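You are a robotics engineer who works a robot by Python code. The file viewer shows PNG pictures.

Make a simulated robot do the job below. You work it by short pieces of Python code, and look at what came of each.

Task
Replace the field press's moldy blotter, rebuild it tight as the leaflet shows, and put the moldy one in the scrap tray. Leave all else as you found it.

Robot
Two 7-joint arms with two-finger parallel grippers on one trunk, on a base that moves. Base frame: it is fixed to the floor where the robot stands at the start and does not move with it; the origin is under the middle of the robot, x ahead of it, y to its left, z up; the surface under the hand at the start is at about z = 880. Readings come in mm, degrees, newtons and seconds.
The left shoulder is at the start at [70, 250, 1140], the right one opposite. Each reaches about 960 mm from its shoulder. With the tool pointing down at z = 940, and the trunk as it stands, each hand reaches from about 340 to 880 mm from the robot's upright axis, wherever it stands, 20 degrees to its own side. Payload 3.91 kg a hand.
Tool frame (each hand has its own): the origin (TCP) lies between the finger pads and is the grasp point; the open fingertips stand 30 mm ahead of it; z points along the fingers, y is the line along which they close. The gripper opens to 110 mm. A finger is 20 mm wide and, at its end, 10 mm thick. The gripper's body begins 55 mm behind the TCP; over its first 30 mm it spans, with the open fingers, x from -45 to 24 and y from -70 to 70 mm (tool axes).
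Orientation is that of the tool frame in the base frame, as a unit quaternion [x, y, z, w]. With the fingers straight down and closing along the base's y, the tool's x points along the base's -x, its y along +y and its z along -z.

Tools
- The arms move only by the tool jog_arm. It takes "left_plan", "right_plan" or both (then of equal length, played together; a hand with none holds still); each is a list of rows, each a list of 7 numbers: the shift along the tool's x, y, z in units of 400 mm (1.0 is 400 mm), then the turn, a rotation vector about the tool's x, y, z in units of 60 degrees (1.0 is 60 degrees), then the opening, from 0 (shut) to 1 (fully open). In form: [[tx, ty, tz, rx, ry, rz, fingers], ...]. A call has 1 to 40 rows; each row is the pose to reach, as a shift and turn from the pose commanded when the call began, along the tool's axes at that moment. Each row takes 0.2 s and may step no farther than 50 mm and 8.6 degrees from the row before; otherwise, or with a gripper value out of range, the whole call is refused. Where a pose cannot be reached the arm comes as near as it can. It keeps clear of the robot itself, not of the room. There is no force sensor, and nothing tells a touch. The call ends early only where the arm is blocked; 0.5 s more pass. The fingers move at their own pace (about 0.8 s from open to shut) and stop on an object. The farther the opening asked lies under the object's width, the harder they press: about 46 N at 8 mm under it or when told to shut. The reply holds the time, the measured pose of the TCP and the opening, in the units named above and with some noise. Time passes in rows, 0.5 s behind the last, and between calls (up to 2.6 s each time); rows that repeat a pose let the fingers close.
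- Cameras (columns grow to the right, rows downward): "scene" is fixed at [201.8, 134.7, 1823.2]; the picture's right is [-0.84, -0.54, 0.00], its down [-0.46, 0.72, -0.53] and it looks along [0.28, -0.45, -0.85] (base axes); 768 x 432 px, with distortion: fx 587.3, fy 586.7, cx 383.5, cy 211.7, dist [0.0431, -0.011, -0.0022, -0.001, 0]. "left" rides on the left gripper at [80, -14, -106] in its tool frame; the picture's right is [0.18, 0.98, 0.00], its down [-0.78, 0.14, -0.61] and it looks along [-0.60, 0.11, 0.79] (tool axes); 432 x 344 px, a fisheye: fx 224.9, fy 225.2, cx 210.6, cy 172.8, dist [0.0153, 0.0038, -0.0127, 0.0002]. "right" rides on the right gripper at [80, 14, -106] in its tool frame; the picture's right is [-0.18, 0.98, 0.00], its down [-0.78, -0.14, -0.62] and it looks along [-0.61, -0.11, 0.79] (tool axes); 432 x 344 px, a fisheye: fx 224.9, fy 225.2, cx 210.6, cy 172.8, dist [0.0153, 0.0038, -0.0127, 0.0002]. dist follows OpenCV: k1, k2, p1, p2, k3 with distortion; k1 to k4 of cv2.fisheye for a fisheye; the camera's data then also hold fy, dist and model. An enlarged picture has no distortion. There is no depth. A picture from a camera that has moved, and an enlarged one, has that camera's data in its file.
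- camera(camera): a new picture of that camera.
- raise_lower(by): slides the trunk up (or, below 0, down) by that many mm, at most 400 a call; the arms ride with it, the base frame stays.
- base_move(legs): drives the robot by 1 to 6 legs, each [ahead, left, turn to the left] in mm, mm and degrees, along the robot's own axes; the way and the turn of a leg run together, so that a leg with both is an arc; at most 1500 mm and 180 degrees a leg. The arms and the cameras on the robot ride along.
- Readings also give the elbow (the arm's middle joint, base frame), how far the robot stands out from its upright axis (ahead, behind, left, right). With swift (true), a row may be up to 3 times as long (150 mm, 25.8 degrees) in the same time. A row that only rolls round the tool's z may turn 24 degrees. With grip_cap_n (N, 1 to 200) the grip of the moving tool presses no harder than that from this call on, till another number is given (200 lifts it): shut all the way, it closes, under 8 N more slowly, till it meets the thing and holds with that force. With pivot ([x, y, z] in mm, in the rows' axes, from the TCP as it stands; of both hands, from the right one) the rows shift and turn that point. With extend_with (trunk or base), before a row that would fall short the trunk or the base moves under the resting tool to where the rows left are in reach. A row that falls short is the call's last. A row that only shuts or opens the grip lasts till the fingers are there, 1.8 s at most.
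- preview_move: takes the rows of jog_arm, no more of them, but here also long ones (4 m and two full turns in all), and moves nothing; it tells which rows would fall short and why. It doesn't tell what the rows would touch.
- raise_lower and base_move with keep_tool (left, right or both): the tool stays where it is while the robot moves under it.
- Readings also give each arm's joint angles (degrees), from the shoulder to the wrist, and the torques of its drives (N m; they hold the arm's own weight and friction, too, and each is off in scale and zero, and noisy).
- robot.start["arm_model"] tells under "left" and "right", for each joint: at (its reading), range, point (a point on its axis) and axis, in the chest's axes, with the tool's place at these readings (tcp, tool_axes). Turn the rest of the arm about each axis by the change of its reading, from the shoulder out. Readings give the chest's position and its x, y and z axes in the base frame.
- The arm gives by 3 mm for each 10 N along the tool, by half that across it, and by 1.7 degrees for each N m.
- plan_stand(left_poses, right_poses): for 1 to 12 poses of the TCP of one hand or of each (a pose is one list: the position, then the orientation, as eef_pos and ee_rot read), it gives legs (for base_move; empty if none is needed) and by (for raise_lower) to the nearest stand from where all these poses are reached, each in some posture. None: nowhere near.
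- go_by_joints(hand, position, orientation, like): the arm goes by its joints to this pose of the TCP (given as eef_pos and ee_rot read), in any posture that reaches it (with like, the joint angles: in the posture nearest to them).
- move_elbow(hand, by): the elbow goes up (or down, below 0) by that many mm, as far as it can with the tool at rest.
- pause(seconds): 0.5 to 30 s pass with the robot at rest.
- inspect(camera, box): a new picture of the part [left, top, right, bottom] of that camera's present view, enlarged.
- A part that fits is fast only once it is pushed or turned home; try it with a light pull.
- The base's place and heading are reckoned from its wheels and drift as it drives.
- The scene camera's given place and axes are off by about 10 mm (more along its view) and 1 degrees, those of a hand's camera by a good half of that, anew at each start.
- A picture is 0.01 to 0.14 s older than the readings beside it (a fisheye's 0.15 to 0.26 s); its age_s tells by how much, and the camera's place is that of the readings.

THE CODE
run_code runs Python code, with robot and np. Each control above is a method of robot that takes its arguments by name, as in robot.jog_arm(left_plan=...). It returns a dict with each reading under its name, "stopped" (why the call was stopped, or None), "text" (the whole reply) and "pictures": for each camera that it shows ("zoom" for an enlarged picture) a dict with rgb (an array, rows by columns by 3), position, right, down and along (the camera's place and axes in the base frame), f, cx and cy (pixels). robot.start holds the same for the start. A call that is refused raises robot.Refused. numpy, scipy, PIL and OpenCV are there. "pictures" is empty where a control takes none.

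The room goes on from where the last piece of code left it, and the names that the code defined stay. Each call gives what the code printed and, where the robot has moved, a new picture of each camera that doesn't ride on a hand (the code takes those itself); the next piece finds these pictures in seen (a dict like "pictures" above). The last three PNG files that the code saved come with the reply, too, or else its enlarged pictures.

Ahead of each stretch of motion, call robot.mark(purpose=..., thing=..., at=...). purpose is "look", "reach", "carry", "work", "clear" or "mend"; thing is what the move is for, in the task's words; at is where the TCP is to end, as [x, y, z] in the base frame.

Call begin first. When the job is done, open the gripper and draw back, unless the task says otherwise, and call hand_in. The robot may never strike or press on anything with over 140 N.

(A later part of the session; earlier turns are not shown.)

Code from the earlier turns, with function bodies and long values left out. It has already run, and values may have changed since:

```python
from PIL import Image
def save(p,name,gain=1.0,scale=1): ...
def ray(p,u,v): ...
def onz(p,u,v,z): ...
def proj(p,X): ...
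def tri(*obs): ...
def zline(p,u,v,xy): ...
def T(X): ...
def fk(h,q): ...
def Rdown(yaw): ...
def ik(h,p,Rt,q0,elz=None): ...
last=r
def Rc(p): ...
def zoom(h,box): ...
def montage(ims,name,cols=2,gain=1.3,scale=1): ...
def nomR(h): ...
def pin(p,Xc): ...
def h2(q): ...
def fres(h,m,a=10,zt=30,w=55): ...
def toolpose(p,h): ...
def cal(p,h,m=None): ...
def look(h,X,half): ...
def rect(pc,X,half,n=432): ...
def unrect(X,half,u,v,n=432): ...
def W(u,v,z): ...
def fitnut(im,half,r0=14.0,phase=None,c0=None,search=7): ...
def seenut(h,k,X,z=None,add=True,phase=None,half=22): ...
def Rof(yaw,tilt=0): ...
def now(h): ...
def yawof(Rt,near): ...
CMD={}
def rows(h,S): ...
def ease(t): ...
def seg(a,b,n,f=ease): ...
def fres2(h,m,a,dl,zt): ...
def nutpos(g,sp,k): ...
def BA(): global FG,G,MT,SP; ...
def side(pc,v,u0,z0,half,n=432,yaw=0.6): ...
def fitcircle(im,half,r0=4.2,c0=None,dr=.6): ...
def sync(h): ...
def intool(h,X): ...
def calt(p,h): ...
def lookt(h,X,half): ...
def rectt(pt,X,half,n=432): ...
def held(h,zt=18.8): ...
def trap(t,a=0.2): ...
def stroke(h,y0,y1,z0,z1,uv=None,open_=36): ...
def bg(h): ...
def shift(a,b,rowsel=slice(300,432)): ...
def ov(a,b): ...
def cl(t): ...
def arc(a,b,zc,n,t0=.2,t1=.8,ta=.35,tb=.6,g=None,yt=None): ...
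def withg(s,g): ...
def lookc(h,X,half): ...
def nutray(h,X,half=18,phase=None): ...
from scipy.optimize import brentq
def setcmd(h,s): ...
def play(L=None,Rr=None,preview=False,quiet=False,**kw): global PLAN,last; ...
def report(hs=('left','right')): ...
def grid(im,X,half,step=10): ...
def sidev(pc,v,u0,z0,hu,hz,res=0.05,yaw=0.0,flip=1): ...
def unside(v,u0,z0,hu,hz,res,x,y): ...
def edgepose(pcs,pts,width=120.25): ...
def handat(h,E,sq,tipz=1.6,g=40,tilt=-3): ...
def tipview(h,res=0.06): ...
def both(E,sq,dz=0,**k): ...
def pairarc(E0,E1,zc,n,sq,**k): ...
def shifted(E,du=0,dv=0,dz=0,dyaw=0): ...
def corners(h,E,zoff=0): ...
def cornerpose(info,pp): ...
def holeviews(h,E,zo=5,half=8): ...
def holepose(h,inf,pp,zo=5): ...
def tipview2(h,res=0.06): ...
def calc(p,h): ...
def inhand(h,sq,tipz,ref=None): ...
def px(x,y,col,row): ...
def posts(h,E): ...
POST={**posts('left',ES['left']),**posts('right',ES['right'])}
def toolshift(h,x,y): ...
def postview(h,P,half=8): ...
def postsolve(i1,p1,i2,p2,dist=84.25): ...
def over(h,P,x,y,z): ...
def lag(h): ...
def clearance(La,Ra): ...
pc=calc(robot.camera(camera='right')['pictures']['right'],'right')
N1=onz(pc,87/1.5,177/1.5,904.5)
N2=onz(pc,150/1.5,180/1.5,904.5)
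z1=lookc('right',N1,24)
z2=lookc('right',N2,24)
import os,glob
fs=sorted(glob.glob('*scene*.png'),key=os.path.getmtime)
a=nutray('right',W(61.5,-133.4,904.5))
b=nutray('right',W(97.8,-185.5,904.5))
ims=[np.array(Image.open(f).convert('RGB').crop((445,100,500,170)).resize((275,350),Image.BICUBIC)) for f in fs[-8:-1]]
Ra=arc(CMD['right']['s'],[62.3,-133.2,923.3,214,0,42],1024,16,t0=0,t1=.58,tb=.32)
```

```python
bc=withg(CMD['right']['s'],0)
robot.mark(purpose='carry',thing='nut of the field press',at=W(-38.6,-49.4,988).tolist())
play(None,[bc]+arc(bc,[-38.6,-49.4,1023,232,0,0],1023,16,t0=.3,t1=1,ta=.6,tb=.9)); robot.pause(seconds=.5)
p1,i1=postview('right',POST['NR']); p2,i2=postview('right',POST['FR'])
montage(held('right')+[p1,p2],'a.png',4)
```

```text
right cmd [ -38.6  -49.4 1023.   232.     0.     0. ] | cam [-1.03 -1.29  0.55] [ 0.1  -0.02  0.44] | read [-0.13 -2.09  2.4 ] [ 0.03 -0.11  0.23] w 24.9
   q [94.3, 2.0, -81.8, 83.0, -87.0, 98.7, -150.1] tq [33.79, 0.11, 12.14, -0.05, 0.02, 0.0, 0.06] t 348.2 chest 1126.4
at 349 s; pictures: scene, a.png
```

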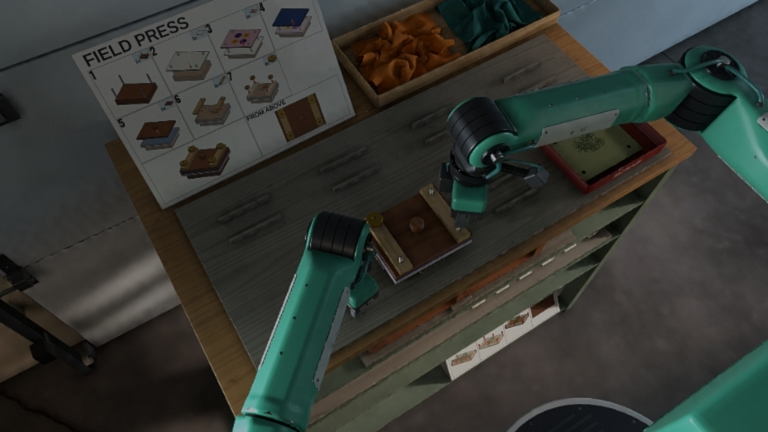

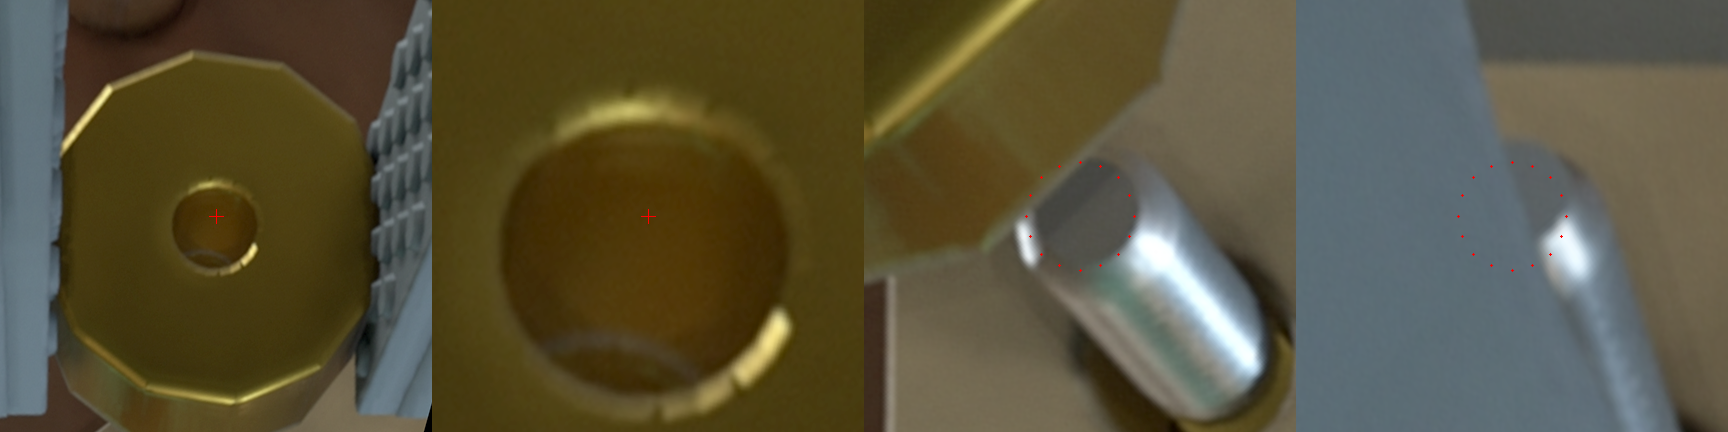

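```python
A,B=postsolve(i1,(222,213),i2,(220,195)); print(A,B)
def lower_on(h,A,x,y,z):
    s0=CMD[h]['s'].copy(); e=over(h,A,x,y,z); S=seg(s0,e,11)
    for i,s in enumerate(S): s[:2]=s0[:2]+(e[:2]-s0[:2])*cl((i+1)/3)
    return S
play(None,lower_on('right',A,0.65,0.05,A[2]+0.9+4+19.1-1.3)); robot.pause(seconds=.5)
t0=held('right'); montage(t0,'a.png',2)
```

```text
[-38.93 -50.   964.95] [ 45.32 -50.13 964.95]
right cmd [-38.49 -49.52 987.65 232.     0.     0.  ] | cam [-0.69 -1.8   2.7 ] [ 0.23 -0.06  0.35] | read [ 0.22 -1.76  4.85] [ 0.03 -0.11  0.23] w 24.9
   q [91.9, 2.3, -83.8, 83.8, -89.1, 96.4, -150.0] tq [30.65, -0.21, 10.13, 0.0, -0.12, -0.22, 0.01] t 351.1 chest 1127.4
at 352 s; pictures: scene, a.png
```

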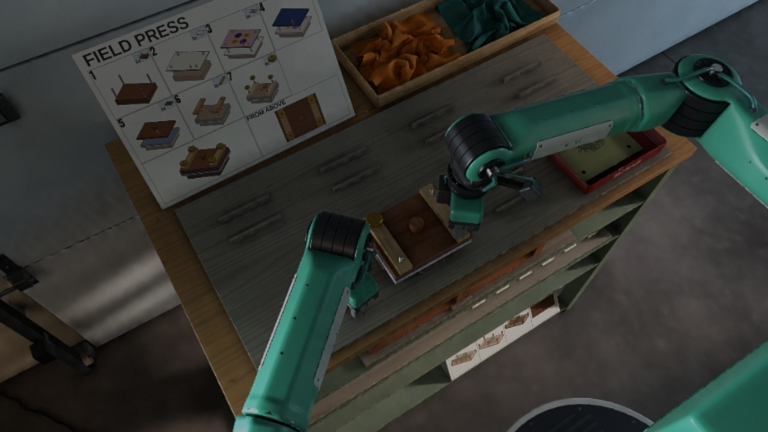

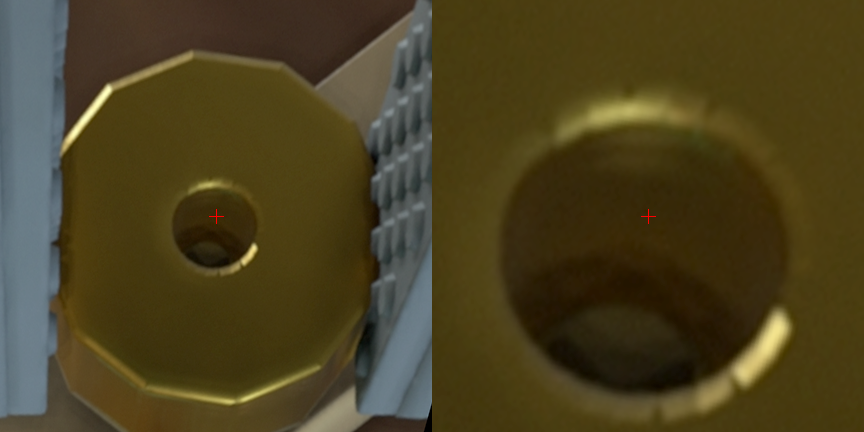

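```python
d=CMD['right']['s'].copy(); e=d.copy(); e[3]=-80; e[2]-=0.6; e[:2]=A[:2]
robot.mark(purpose='work',thing='nut of the field press (screw on)',at=W(*e[:3]).tolist())
play(None,seg(d,e,17,trap),quiet=True); robot.pause(seconds=.5); t1=held('right')
print(last['right_gripper_width'],last['right_joint angles'],last['right_joint torques'])
montage(t0+t1,'a.png',4)
```

```text
24.9 [92.4, 2.5, -84.4, 84.1, -88.6, 95.6, 162.1] [32.66, 0.52, 10.37, 0.83, 0.13, 0.24, 0.0]
at 356 s; pictures: scene, a.png
```

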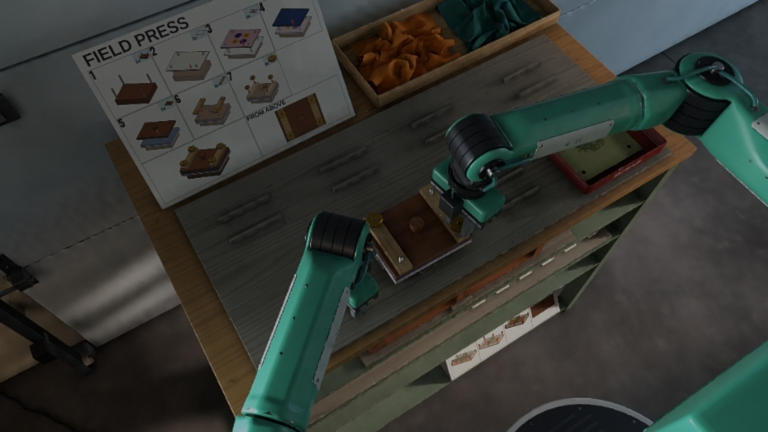

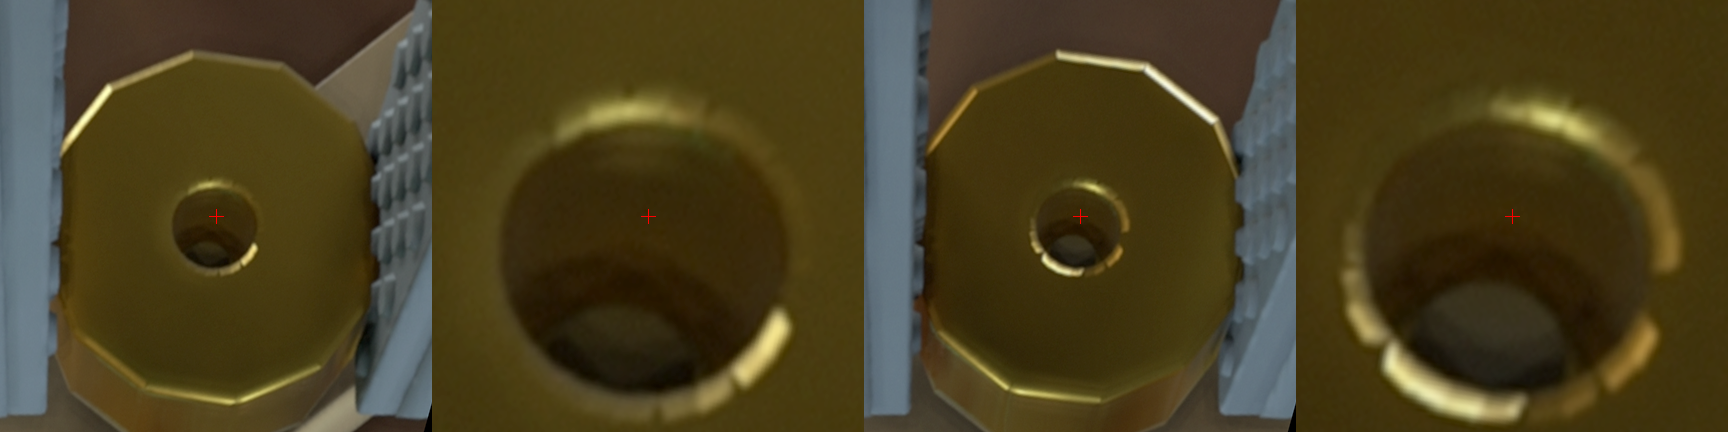

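```python
def tighten(h,zero,target=0.62):
    """turn on clockwise till the wrist torque shows the nut tight"""
    for i in range(6):
        tq=abs(last[h+'_joint torques'][6]-zero); print('  yaw',round(CMD[h]['s'][3],1),'torque',round(tq,2),'lag',round(lag(h),2),'w',last[h+'_gripper_width'])
        if tq>target: break
        d=float(np.clip((0.72-tq)/0.0135,6,40)); s=CMD[h]['s'].copy(); e=s.copy(); e[3]-=d; S=seg(s,e,int(np.ceil(d/9)))
        play(*((S,None) if h=='left' else (None,S)),quiet=True)
z=987.2
for i in range(3):
    play(None,stroke('right',235,-80,z,z-0.9,uv=A[:2]),quiet=True); z-=.875
    print(last['right_gripper_width'],last['right_joint angles'],last['right_joint torques'],last['time_s'])
play(None,stroke('right',190,-15,z,z-0.7),quiet=True)
tighten('right',0.01)
robot.pause(seconds=.5); report(['right']); t2=held('right'); montage(t1+t2,'a.png',4)
```

```text
24.9 [92.0, 2.6, -84.6, 84.3, -88.9, 95.4, 162.3] [33.89, -0.47, 12.26, 1.1, 0.4, 0.26, 0.04] 364.3
24.9 [92.0, 2.5, -84.7, 84.1, -88.8, 95.4, 161.9] [34.23, 1.11, 11.49, 0.29, 0.1, 0.36, 0.01] 372.6
24.9 [90.7, 2.4, -84.1, 84.2, -90.2, 95.8, 162.1] [34.39, -1.81, 12.48, 0.18, 0.07, -0.24, 0.02] 381.0
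  yaw -15.0 torque 0.35 lag -0.18 w 24.9
  yaw -42.4 torque 0.64 lag -1.19 w 25.1
right cmd [-38.93 -50.   983.88 -42.41   0.     0.  ] | cam [-0.45 -0.37  1.38] [ 0.09 -0.1  -0.57] | read [-0.58 -0.97  2.83] [ 0.03 -0.16 -1.19] w 25.1
   q [90.0, 2.5, -83.8, 84.3, -90.8, 95.9, 123.2] tq [31.95, 1.07, 10.69, -0.18, 0.04, 0.49, 0.65] t 389.2 chest 1136.2
at 390 s; pictures: scene, a.png
```

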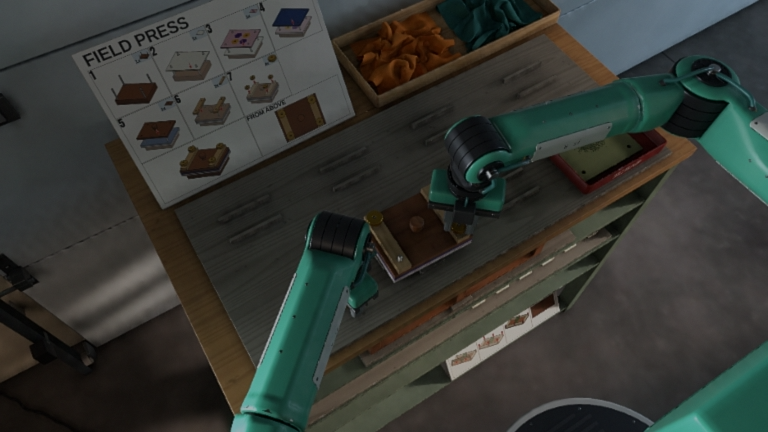

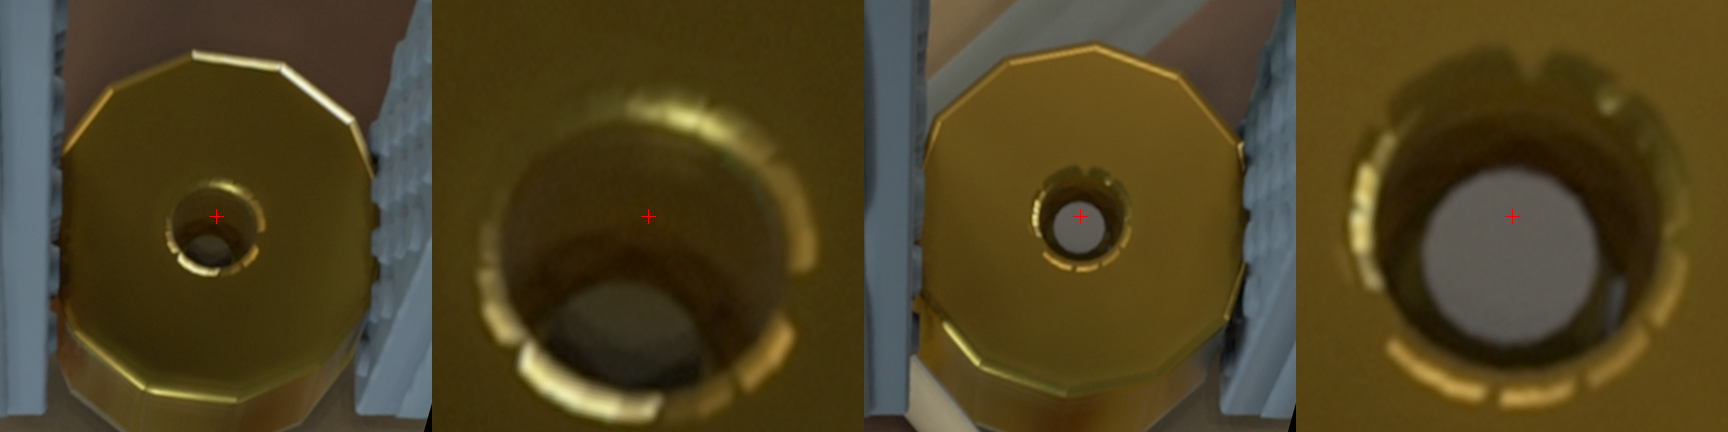

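```python
so=withg(CMD['right']['s'],42)
a=toolshift('left',1.7,0.35); a[5]=36; ac=withg(a,0)
robot.mark(purpose='carry',thing='nut of the field press',at=W(-40.6,61.4,990).tolist())
play([a,ac],[so,so],quiet=True); print(last['left_gripper_width'])
Ra=arc(so,[98.7,-185.3,923.3,157.5,0,42],1012,32,t0=.1,t1=.6,ta=.15,tb=.62,yt=(0.04,1.0))
for s in Ra: pass
La=arc(ac,[-40.6,61.4,1024.5,98,0,0],1024.5,24,t0=.4,t1=1,ta=.6,tb=.9)
print(clearance(La,Ra),max(abs(Ra[i+1][3]-Ra[i][3]) for i in range(31)),Ra[4],Ra[-4])
play(La,Ra); robot.pause(seconds=.5)
p1,i1=postview('left',POST['NL'])
n=nutray('left',W(44,61.6,967)); print(T(n[2]),n[3])
montage([held('left')[1],held('right')[1],p1,n[5]],'a.png',4)
```

```text
26.6
67.3 8.134253231095698 [ -34.1   -54.76 1012.    -33.25    0.     42.  ] [  98.7  -185.3   936.83  151.54    0.     42.  ]
left cmd [ -40.6   61.4 1024.5   98.     0.     0. ] | cam [ 2.06  1.63 -1.42] [ 0.19 -0.16  0.06] | read [ 0.15  1.89 -1.2 ] [ 0.39 -0.14  0.13] w 26.6
   q [96.5, 49.2, -85.5, 109.0, -82.9, 97.4, 158.1] tq [21.48, -0.33, 8.85, -2.12, -0.22, 0.07, 0.1] t 397.1 chest 1133.7
right cmd [  98.7 -185.3  923.3  157.5    0.    42. ] | cam [ 0.2  -1.83  1.  ] [ 0.27 -0.02  0.32] | read [-0.48 -1.44  1.9 ] [0.2  0.16 0.09] w 41.9
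   q [86.7, 12.9, -86.8, 70.3, -94.0, 91.3, -100.0] tq [37.59, -0.52, 11.3, 0.75, 0.06, -0.03, 0.03] t 397.1 chest 1133.7
[ 47.11  59.85 967.  ] 14.086488122662974
at 398 s; pictures: scene, a.png
```

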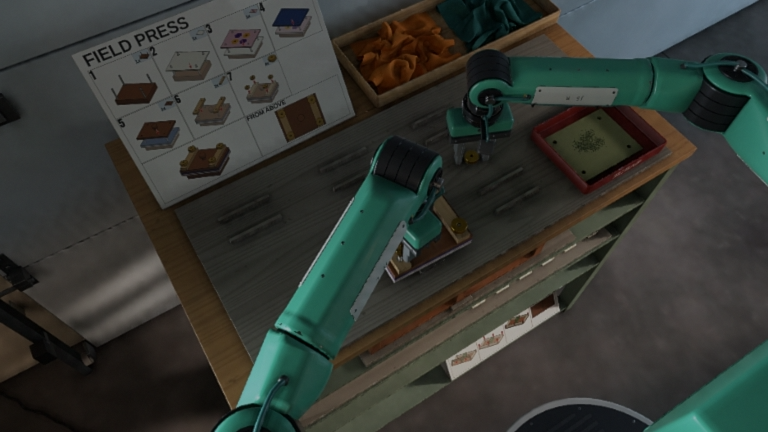

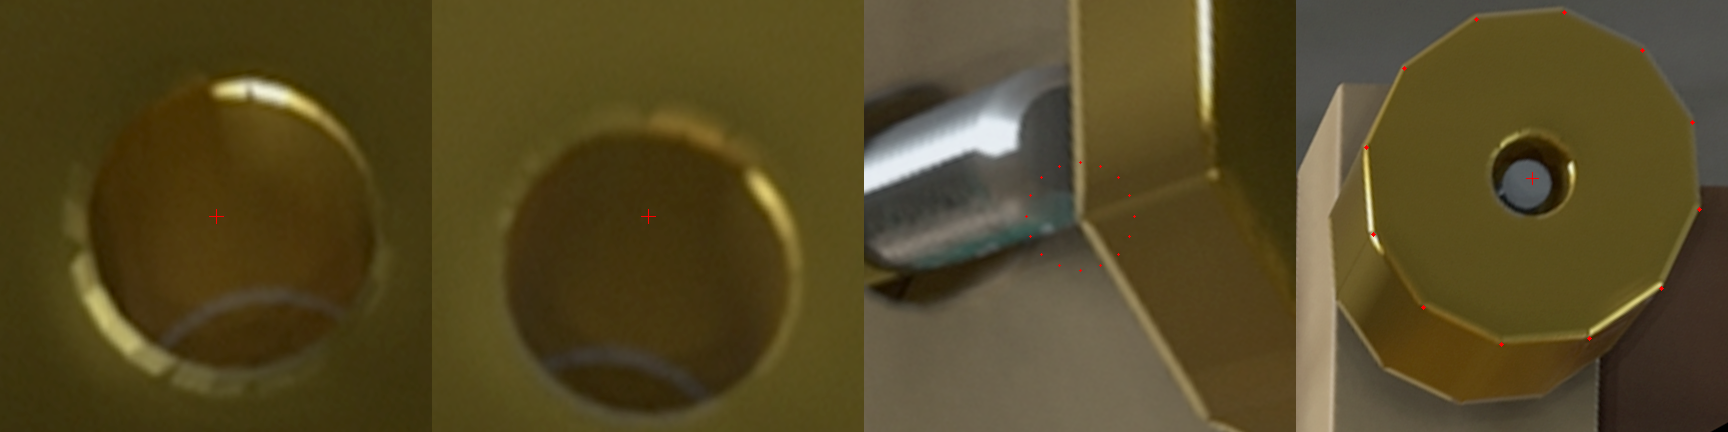

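```python
def postnut(i1,p1,n,npx=None):
    o=i1[0]['position']; A=unrect(i1[1],i1[2],*p1); B=n[2]; P=lambda X,z:o+(X-o)*(z-o[2])/(X[2]-o[2])
    z=brentq(lambda z:np.linalg.norm((P(A,z)-P(B,z+.85))[:2])-84.25,930,1000); return T(P(A,z)),T(P(B,z+.85))
A,B=postnut(i1,(207,139),n); print(A,B)
play(lower_on('left',A,0.25,-0.4,max(A[2],966.5)+0.9+4+18.9-1.3)); robot.pause(seconds=.5)
t0=held('left'); montage(t0,'a.png',2)
```

```text
[-37.96  62.23 967.38] [ 46.27  60.4  968.23]
left cmd [-37.53  62.03 989.88  98.     0.     0.  ] | cam [ 1.08  0.74 -0.12] [ 0.02 -0.12  0.08] | read [1.2  1.17 2.22] [ 0.07 -0.09  0.13] w 25.3
   q [93.5, 49.5, -86.8, 109.4, -86.0, 94.6, 157.8] tq [19.72, 0.56, 8.17, -1.51, -0.25, 0.08, 0.15] t 400.2 chest 1133.5
at 401 s; pictures: scene, a.png
```

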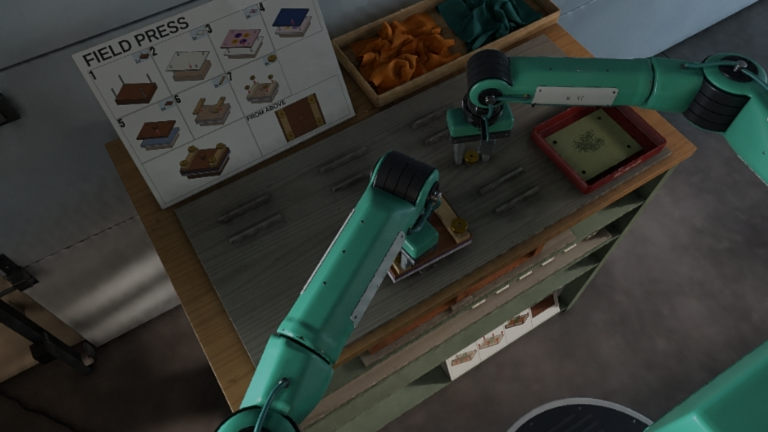

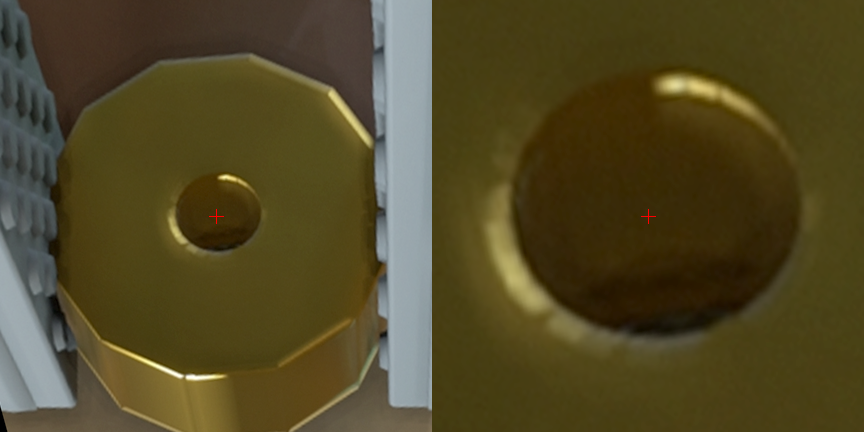

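```python
robot.mark(purpose='mend',thing='nut of the field press',at=W(*CMD['left']['s'][:3]).tolist())
play([withg(CMD['left']['s'],36)]); robot.pause(seconds=.5)
t1=held('left'); montage(t0+t1,'a.png',4)
```

```text
left cmd [-37.53  62.03 989.88  98.     0.    36.  ] | cam [ 0.73  1.89 -1.34] [ 0.17 -0.21 -0.12] | read [ 1.06  2.42 -0.08] [ 0.14 -0.18  0.13] w 36.0
   q [93.4, 49.6, -86.8, 109.5, -86.1, 94.5, 157.8] tq [21.36, -0.3, 8.65, -1.06, -0.21, 0.11, 0.14] t 401.3 chest 1133.6
at 402 s; pictures: scene, a.png
```

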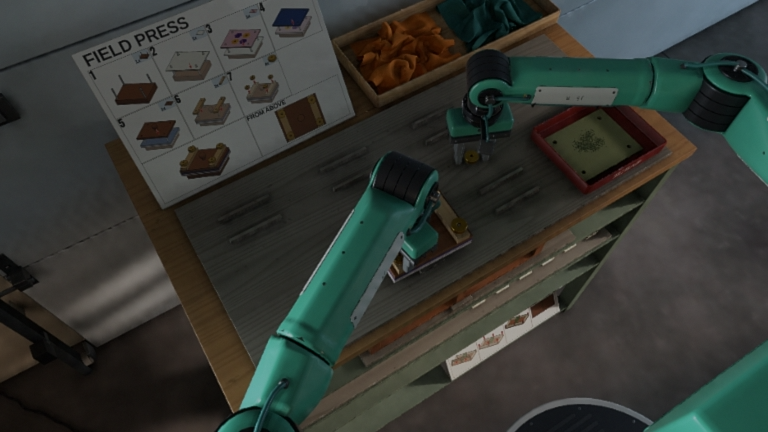

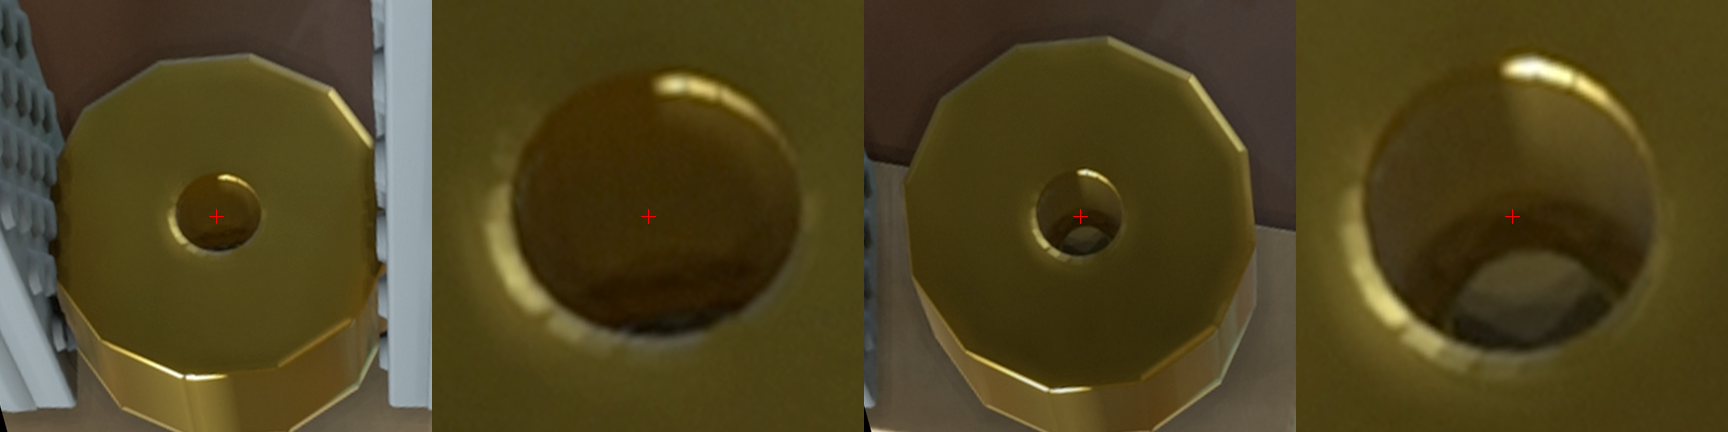

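```python
c=withg(CMD['left']['s'],0); d=c.copy(); d[2]-=1.5; e=d.copy(); e[3]=-217; e[2]-=0.7
robot.mark(purpose='work',thing='nut of the field press (screw on)',at=W(*e[:3]).tolist())
play([c,d]+seg(d,e,17,trap),quiet=True); robot.pause(seconds=.5); report(['left']); t2=held('left')
montage(t1+t2,'a.png',4)
```

```text
left cmd [ -37.53   62.03  987.68 -217.      0.      0.  ] | cam [1.73 1.55 0.17] [0.03 0.02 0.21] | read [1.9  2.04 1.12] [0.   0.   0.31] w 25.0
   q [88.8, 49.2, -81.7, 109.5, -88.5, 97.2, -157.2] tq [19.64, -0.25, 8.48, -0.54, -0.18, -0.4, 0.11] t 406.2 chest 1137.7
at 407 s; pictures: scene, a.png
```

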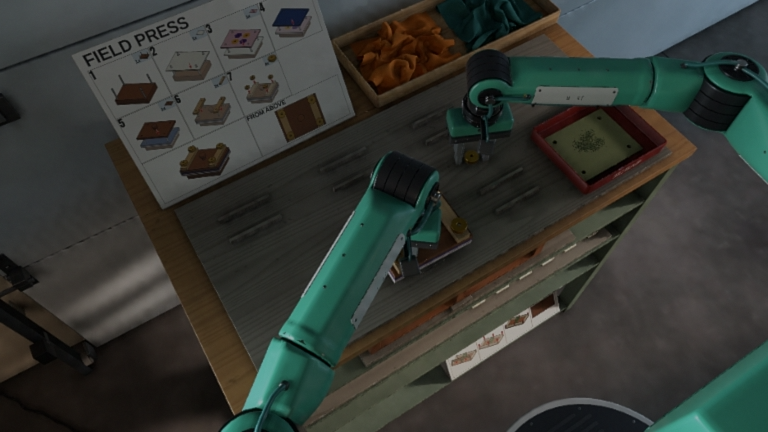

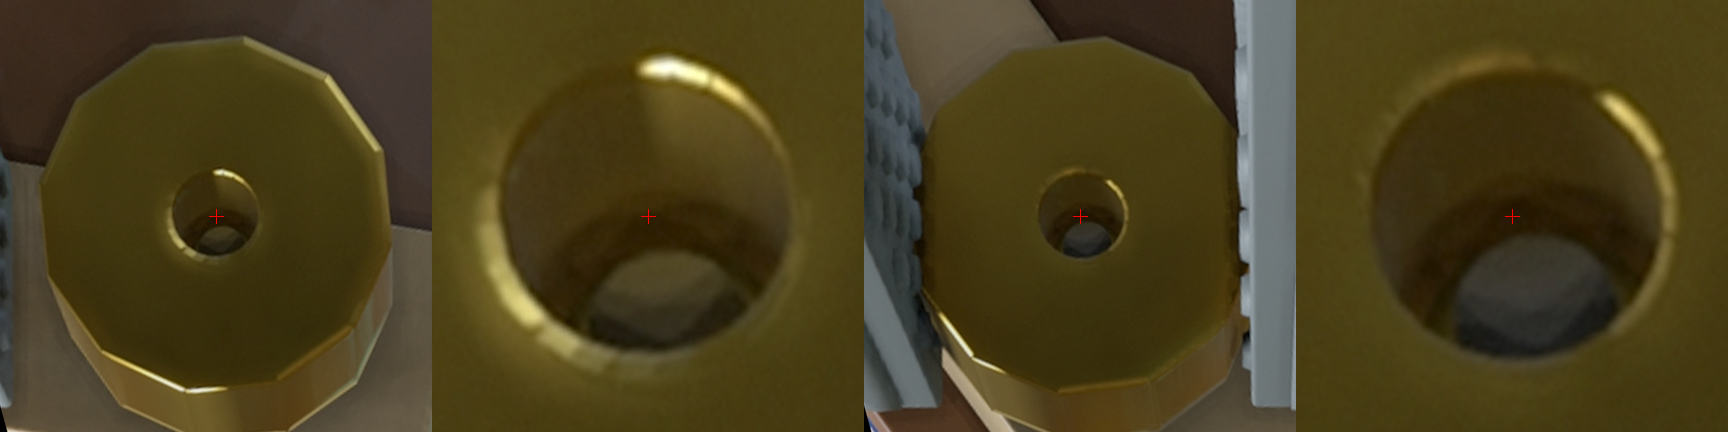

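```python
z=988.9
for i in range(3):
    play(stroke('left',98,-217,z,z-0.9),quiet=True); z-=.875
    print(last['left_gripper_width'],last['left_joint angles'],last['left_joint torques'],last['time_s'])
play(stroke('left',53,-149,z,z-0.7),quiet=True)
tighten('left',0.11)
robot.pause(seconds=.5); report(['left']); t3=held('left'); montage(t3+held('right'),'a.png',4)
```

```text
25.0 [88.7, 49.4, -81.5, 109.7, -88.6, 97.1, -157.0] [19.58, 0.73, 8.4, -1.37, -0.04, 0.1, 0.09] 415.0
25.0 [88.7, 49.2, -81.8, 109.7, -88.7, 97.0, -157.0] [22.77, -0.67, 10.55, -0.8, -0.13, -0.39, 0.18] 423.3
25.0 [88.8, 49.3, -81.9, 109.6, -88.6, 96.8, -157.2] [20.74, -1.27, 9.1, -0.46, -0.13, -0.38, 0.07] 431.7
  yaw -149.0 torque 0.12 lag -0.01 w 25.0
  yaw -189.0 torque 0.68 lag -0.93 w 25.5
left cmd [ -37.53   62.03  985.57 -189.      0.      0.  ] | cam [ 1.68  2.35 -1.3 ] [-0.05  0.03 -0.7 ] | read [ 2.3   3.55 -0.47] [ 0.03  0.11 -0.93] w 25.5
   q [89.4, 49.4, -82.5, 109.5, -88.2, 96.7, -128.2] tq [20.3, -1.7, 9.31, -0.47, 0.06, -0.36, -0.57] t 439.8 chest 1134.6
at 440 s; pictures: scene, a.png
```

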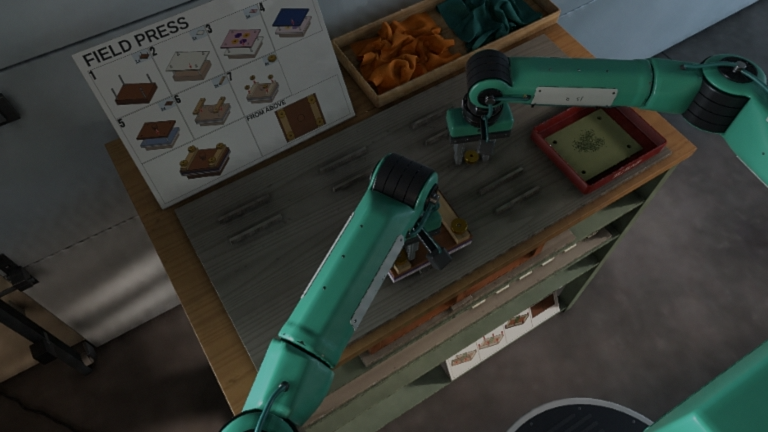

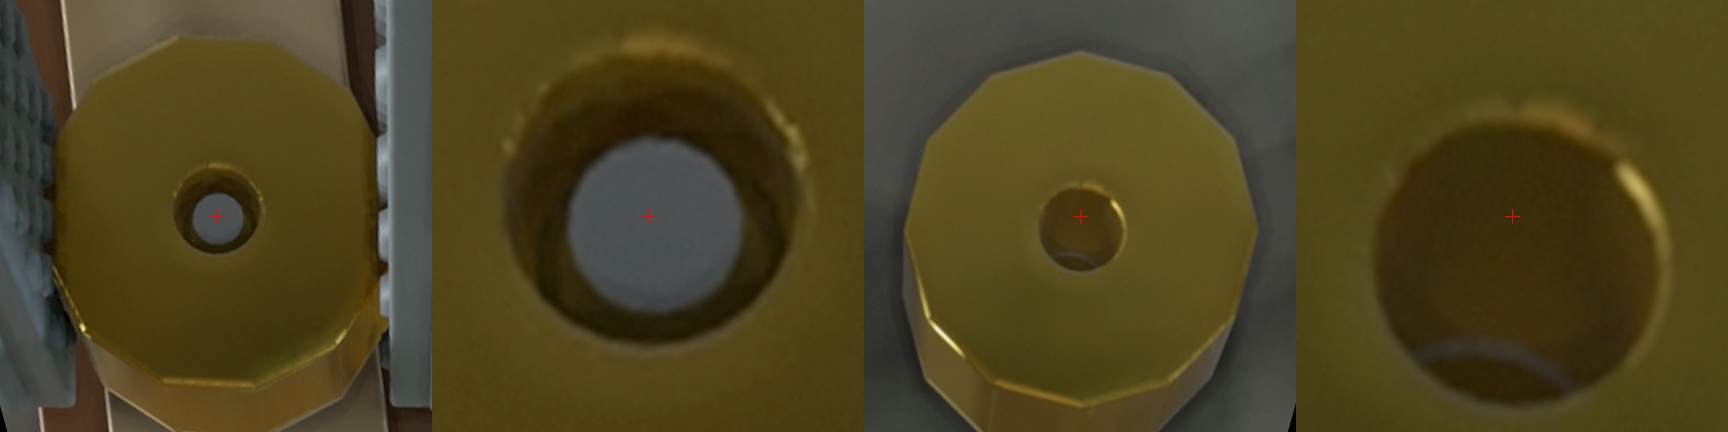

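```python
so=withg(CMD['left']['s'],46)
b=toolshift('right',0.9,-0.1); b[5]=36; bc=withg(b,0)
robot.mark(purpose='carry',thing='nut of the field press',at=W(45.6,-51,988).tolist())
play([so,so],[b,bc],quiet=True); print(last['right_gripper_width'])
La=arc(so,[-10,260,1090,-170,0,110],1090,18,t0=.2,t1=1,ta=.75,tb=.95)
Ra=arc(bc,[45.6,-51,1025,228,0,0],1025,18,t0=.33,t1=1,ta=.6,tb=.9,yt=(.2,1))
print(clearance(La,Ra))
play(La,Ra); robot.pause(seconds=.5)
p1,i1=postview('right',np.array([45.6,-51,964.5]))
n=nutray('right',W(-38.6,-49.5,965.4)); print(T(n[2]),n[3])
montage(held('right')+[p1,n[5]],'a.png',4)
```

```text
25.0
106.1
left cmd [ -10.  260. 1090. -170.    0.  110.] | cam [ 2.67  1.32 -2.57] [ 0.27 -0.07 -0.1 ] | read [2.95 1.81 0.1 ] [ 0.31 -0.27  0.  ] w 109.7
   q [98.4, 63.1, -78.9, 93.9, -84.8, 107.8, -138.2] tq [18.81, -1.6, 8.69, -1.78, -0.33, -0.04, 0.12] t 445.5 chest 1133.4
right cmd [  45.6  -51.  1025.   228.     0.     0. ] | cam [ 2.16 -0.15  0.72] [-0.03  0.13  0.12] | read [ 0.84 -1.39  1.9 ] [-0.05  0.22 -0.02] w 25.0
   q [94.6, -2.1, -83.1, 64.6, -88.8, 98.1, -160.9] tq [37.22, -0.2, 10.97, -0.11, 0.01, 0.01, -0.01] t 445.5 chest 1133.4
[-42.1  -50.17 965.4 ] 13.751676894065426
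at 446 s; pictures: scene, a.png
```

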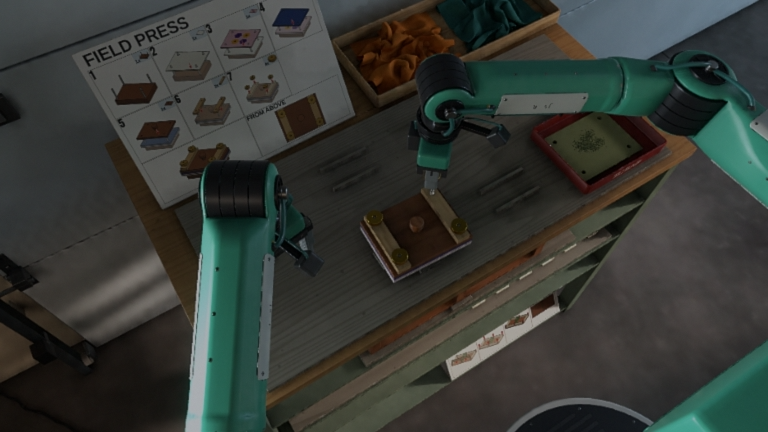

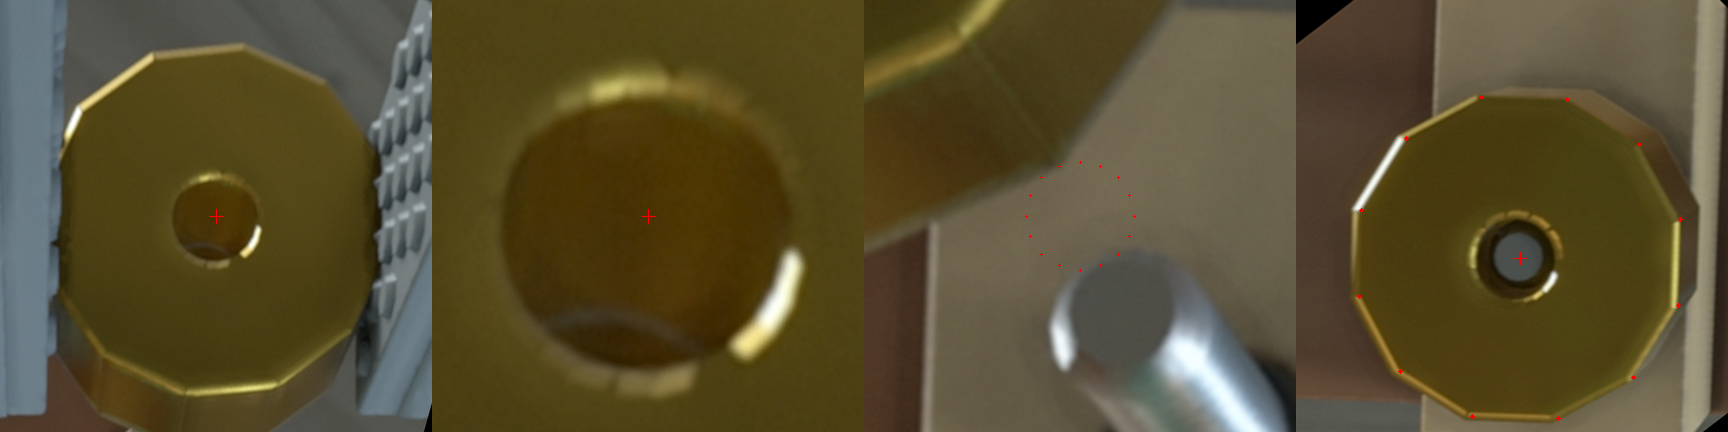

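```python
A,B=postnut(i1,(258,312),n); print(A,B)
s0=CMD['right']['s'].copy(); e=over('right',A,0.15,0.0,A[2]+0.9+4+19-1.3); S=seg(s0,e,12)
for i,s in enumerate(S): s[:2]=s0[:2]+(e[:2]-s0[:2])*ease(cl((i+1)/4))
play(None,S); robot.pause(seconds=.5)
t0=held('right'); montage(t0,'a.png',2)
```

```text
[ 42.08 -52.53 964.35] [-42.14 -50.11 965.2 ]
right cmd [ 42.18 -52.42 986.95 228.     0.     0.  ] | cam [-1.19 -2.01 12.4 ] [ 0.31 -0.27  0.32] | read [-1.22 -3.37 12.55] [ 0.18 -0.31  0.23] w 25.0
   q [92.4, -1.1, -84.4, 67.0, -90.3, 95.9, -159.6] tq [19.38, -1.71, 1.6, 0.81, 0.27, -0.5, -0.03] t 448.7 chest 1133.0
at 449 s; pictures: scene, a.png
```

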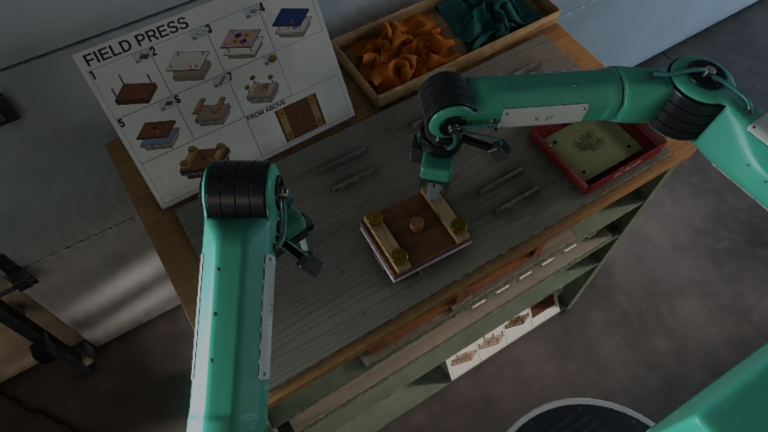

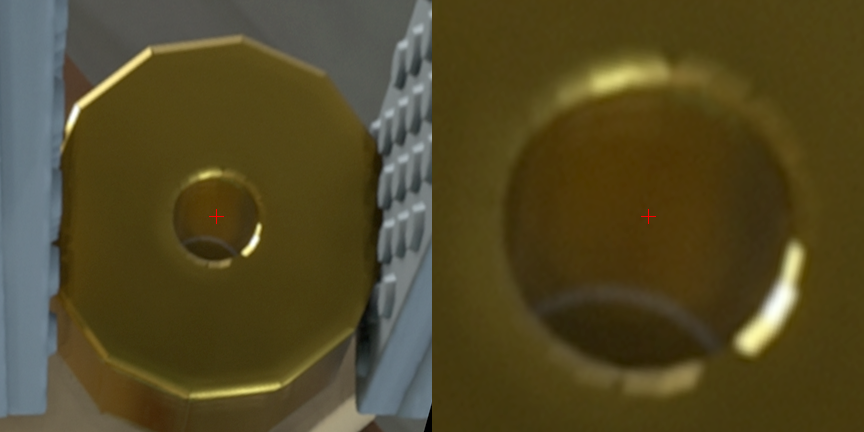

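```python
n2=nutray('right',W(-40,-48,955)); print(T(n2[2]),n2[3])
for zz in (953.5,954.5,955.5): print(zz,T(onz(n2[0],*n2[1],zz))-B)
z=lookc('right',W(-18,-10,938),75)
montage([n2[5],bg('right'),robot.camera(camera='right')['pictures']['right']['rgb']],'a.png',3)
```

```text
[-39.69 -48.6  955.  ] 13.87688873198772
953.5 [  2.22   2.08 -11.7 ]
954.5 [  2.37   1.7  -10.7 ]
955.5 [ 2.52  1.32 -9.7 ]
at 449 s; pictures: a.png
```

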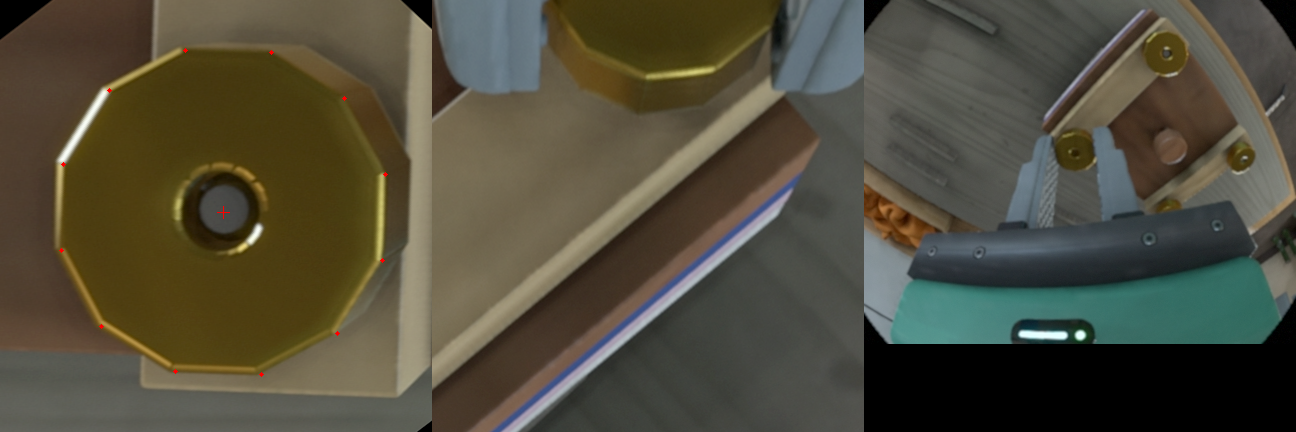

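```python
robot.mark(purpose='mend',thing='nut of the field press',at=W(44.5,-50.8,1000).tolist())
s0=CMD['right']['s'].copy(); u1=s0.copy(); u1[2]=1000; u2=u1.copy(); u2[:2]+=[2.3,1.6]
S=seg(s0,u1,4)+seg(u1,u2,2)
play(None,S); robot.pause(seconds=.5)
n2=nutray('right',W(-40,-49,965.2)); 
def nutoff(h,n2,B,A):
    d=T(onz(n2[0],*n2[1],B[2]))-B; P=A+d; s=CMD[h]['s']; p=np.radians(s[3]); r=P[:2]-s[:2]
    print('press shift',d,'post in tool x,y',r@[np.cos(p),np.sin(p)],r@[np.sin(p),-np.cos(p)]); return P
P=nutoff('right',n2,B,A)
montage(held('right')+[n2[5]],'a.png',3)
```

```text
right cmd [  44.48  -50.82 1000.    228.      0.      0.  ] | cam [-0.27  0.22  2.12] [-0.03  0.19  0.18] | read [-1.25 -1.28  1.7 ] [-0.05  0.22 -0.02] w 24.8
   q [92.7, -1.5, -84.2, 66.2, -89.9, 96.3, -160.0] tq [37.4, -0.48, 11.28, 0.38, 0.0, 0.01, -0.06] t 450.8 chest 1133.0
press shift [2.19 0.19 0.  ] post in tool x,y 1.2655977863719403 -0.8620272966604335
at 451 s; pictures: scene, a.png
```

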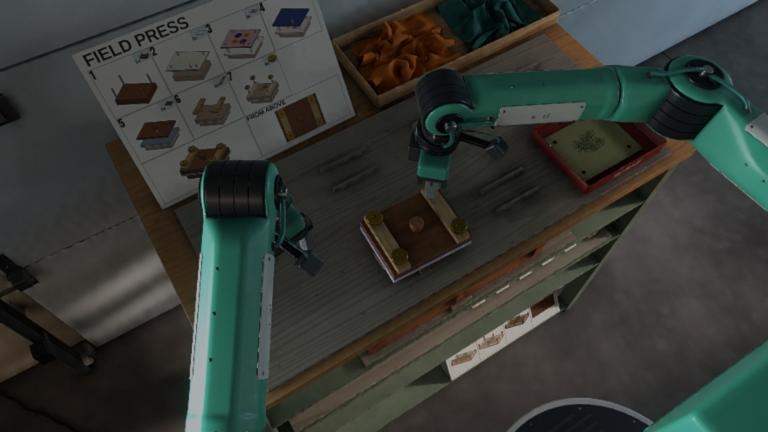

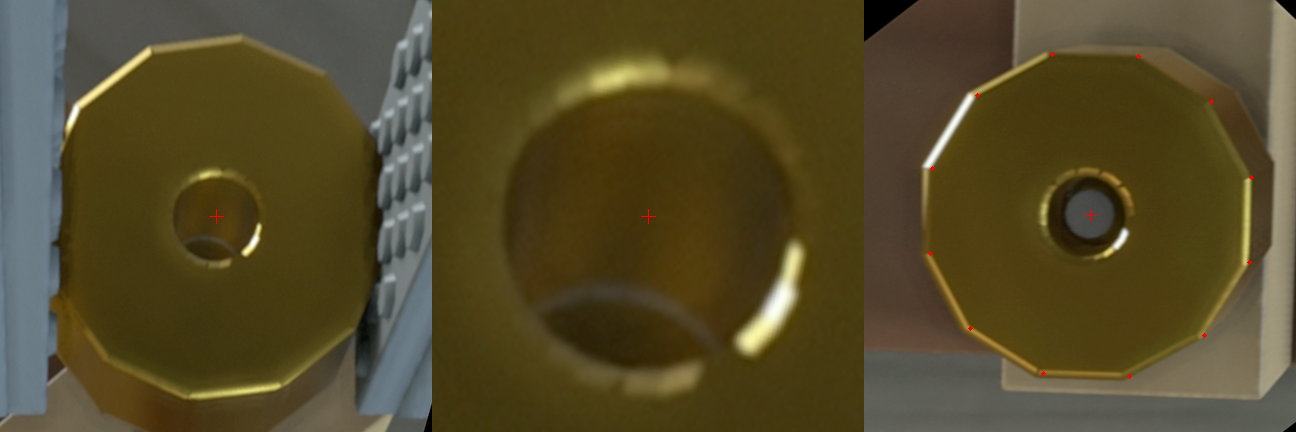

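```python
n3=nutray('right',W(-37,66.5,965.2)); print(T(n2[2]),T(n3[2]),n3[3])
montage([n2[5],n3[5]],'a.png',2)
def fr_from(a,b):
    zz=brentq(lambda z:np.linalg.norm(onz(a[0],*a[1],z)-onz(b[0],*b[1],z))-116.25,940,990)
    p,q=T(onz(a[0],*a[1],zz)),T(onz(b[0],*b[1],zz)); d=(q-p)[:2]/116.25; f=p[:2]+84.25*np.array([d[1],-d[0]])
    print('z',zz,'NR',p,'yaw',np.degrees(np.arctan2(-d[0],d[1])),'FR',f); return f,zz
f,zz=fr_from(n2,n3)
print('yaw at hover',np.degrees(np.arctan2(A[1]-B[1],A[0]-B[0])), T(onz(n2[0],*n2[1],zz))+A-B)
```

```text
[-39.94 -49.92 965.2 ] [-36.63  67.04 965.2 ] 13.783121242709372
z 966.0590746685756 NR [-39.8  -50.22 966.06] yaw -1.6218669783454513 FR [ 44.42 -52.6 ]
yaw at hover -1.646902499895832 [ 44.42 -52.64 965.21]
at 451 s; pictures: a.png
```

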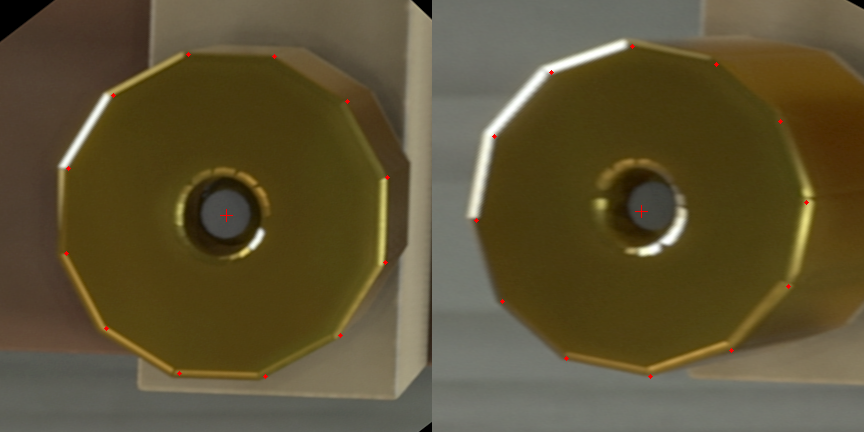

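```python
s0=CMD['right']['s'].copy(); u2=s0.copy(); u2[:2]=[44.2,-52.7]; u3=u2.copy(); u3[2]=994.5
play(None,[u2]+seg(u2,u3,4)); robot.pause(seconds=.5)
n2=nutray('right',W(-40,-50,965.2)); n3=nutray('right',W(-37,66.5,965.2)); fr_from(n2,n3)
montage(held('right'),'a.png',2)
```

```text
right cmd [ 44.2 -52.7 994.5 228.    0.    0. ] | cam [-0.36 -0.66  2.37] [-0.04  0.23  0.14] | read [ 0.49 -1.15  2.9 ] [-0.16  0.2  -0.02] w 24.8
   q [92.3, -1.2, -84.5, 66.6, -90.1, 95.9, -160.0] tq [36.55, 0.68, 11.47, -0.18, -0.18, 0.07, 0.02] t 452.5 chest 1133.0
z 965.776887448499 NR [-40.14 -50.05 965.78] yaw -1.581979986627643 FR [ 44.08 -52.38]
at 453 s; pictures: scene, a.png
```

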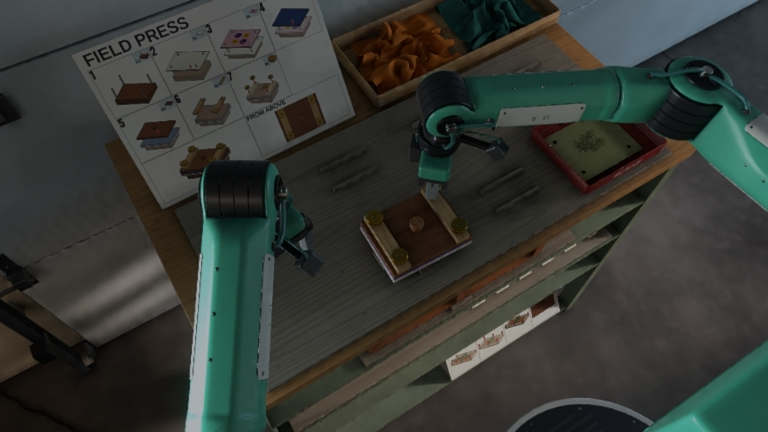

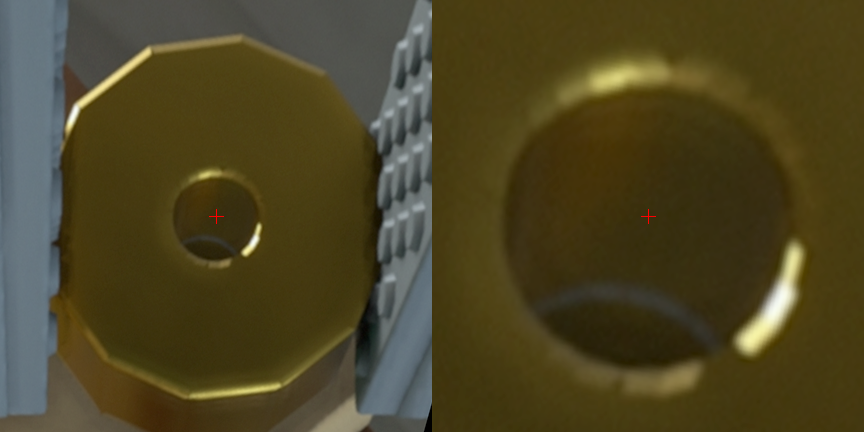

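```python
s0=CMD['right']['s'].copy(); d=s0.copy(); d[2]=987.6
robot.mark(purpose='carry',thing='nut of the field press',at=W(*d[:3]).tolist())
play(None,seg(s0,d,4)); robot.pause(seconds=.5)
t0=held('right'); montage(t0,'a.png',2)
```

```text
right cmd [ 44.2 -52.7 987.6 228.    0.    0. ] | cam [-0.33 -0.59  1.83] [-0.12  0.1   0.12] | read [-0.32 -0.1   3.1 ] [-0.16  0.2  -0.02] w 25.1
   q [91.9, -1.1, -84.7, 66.7, -90.3, 95.5, -159.9] tq [34.97, 0.66, 10.25, 0.53, -0.18, 0.1, 0.1] t 453.9 chest 1133.1
at 454 s; pictures: scene, a.png
```

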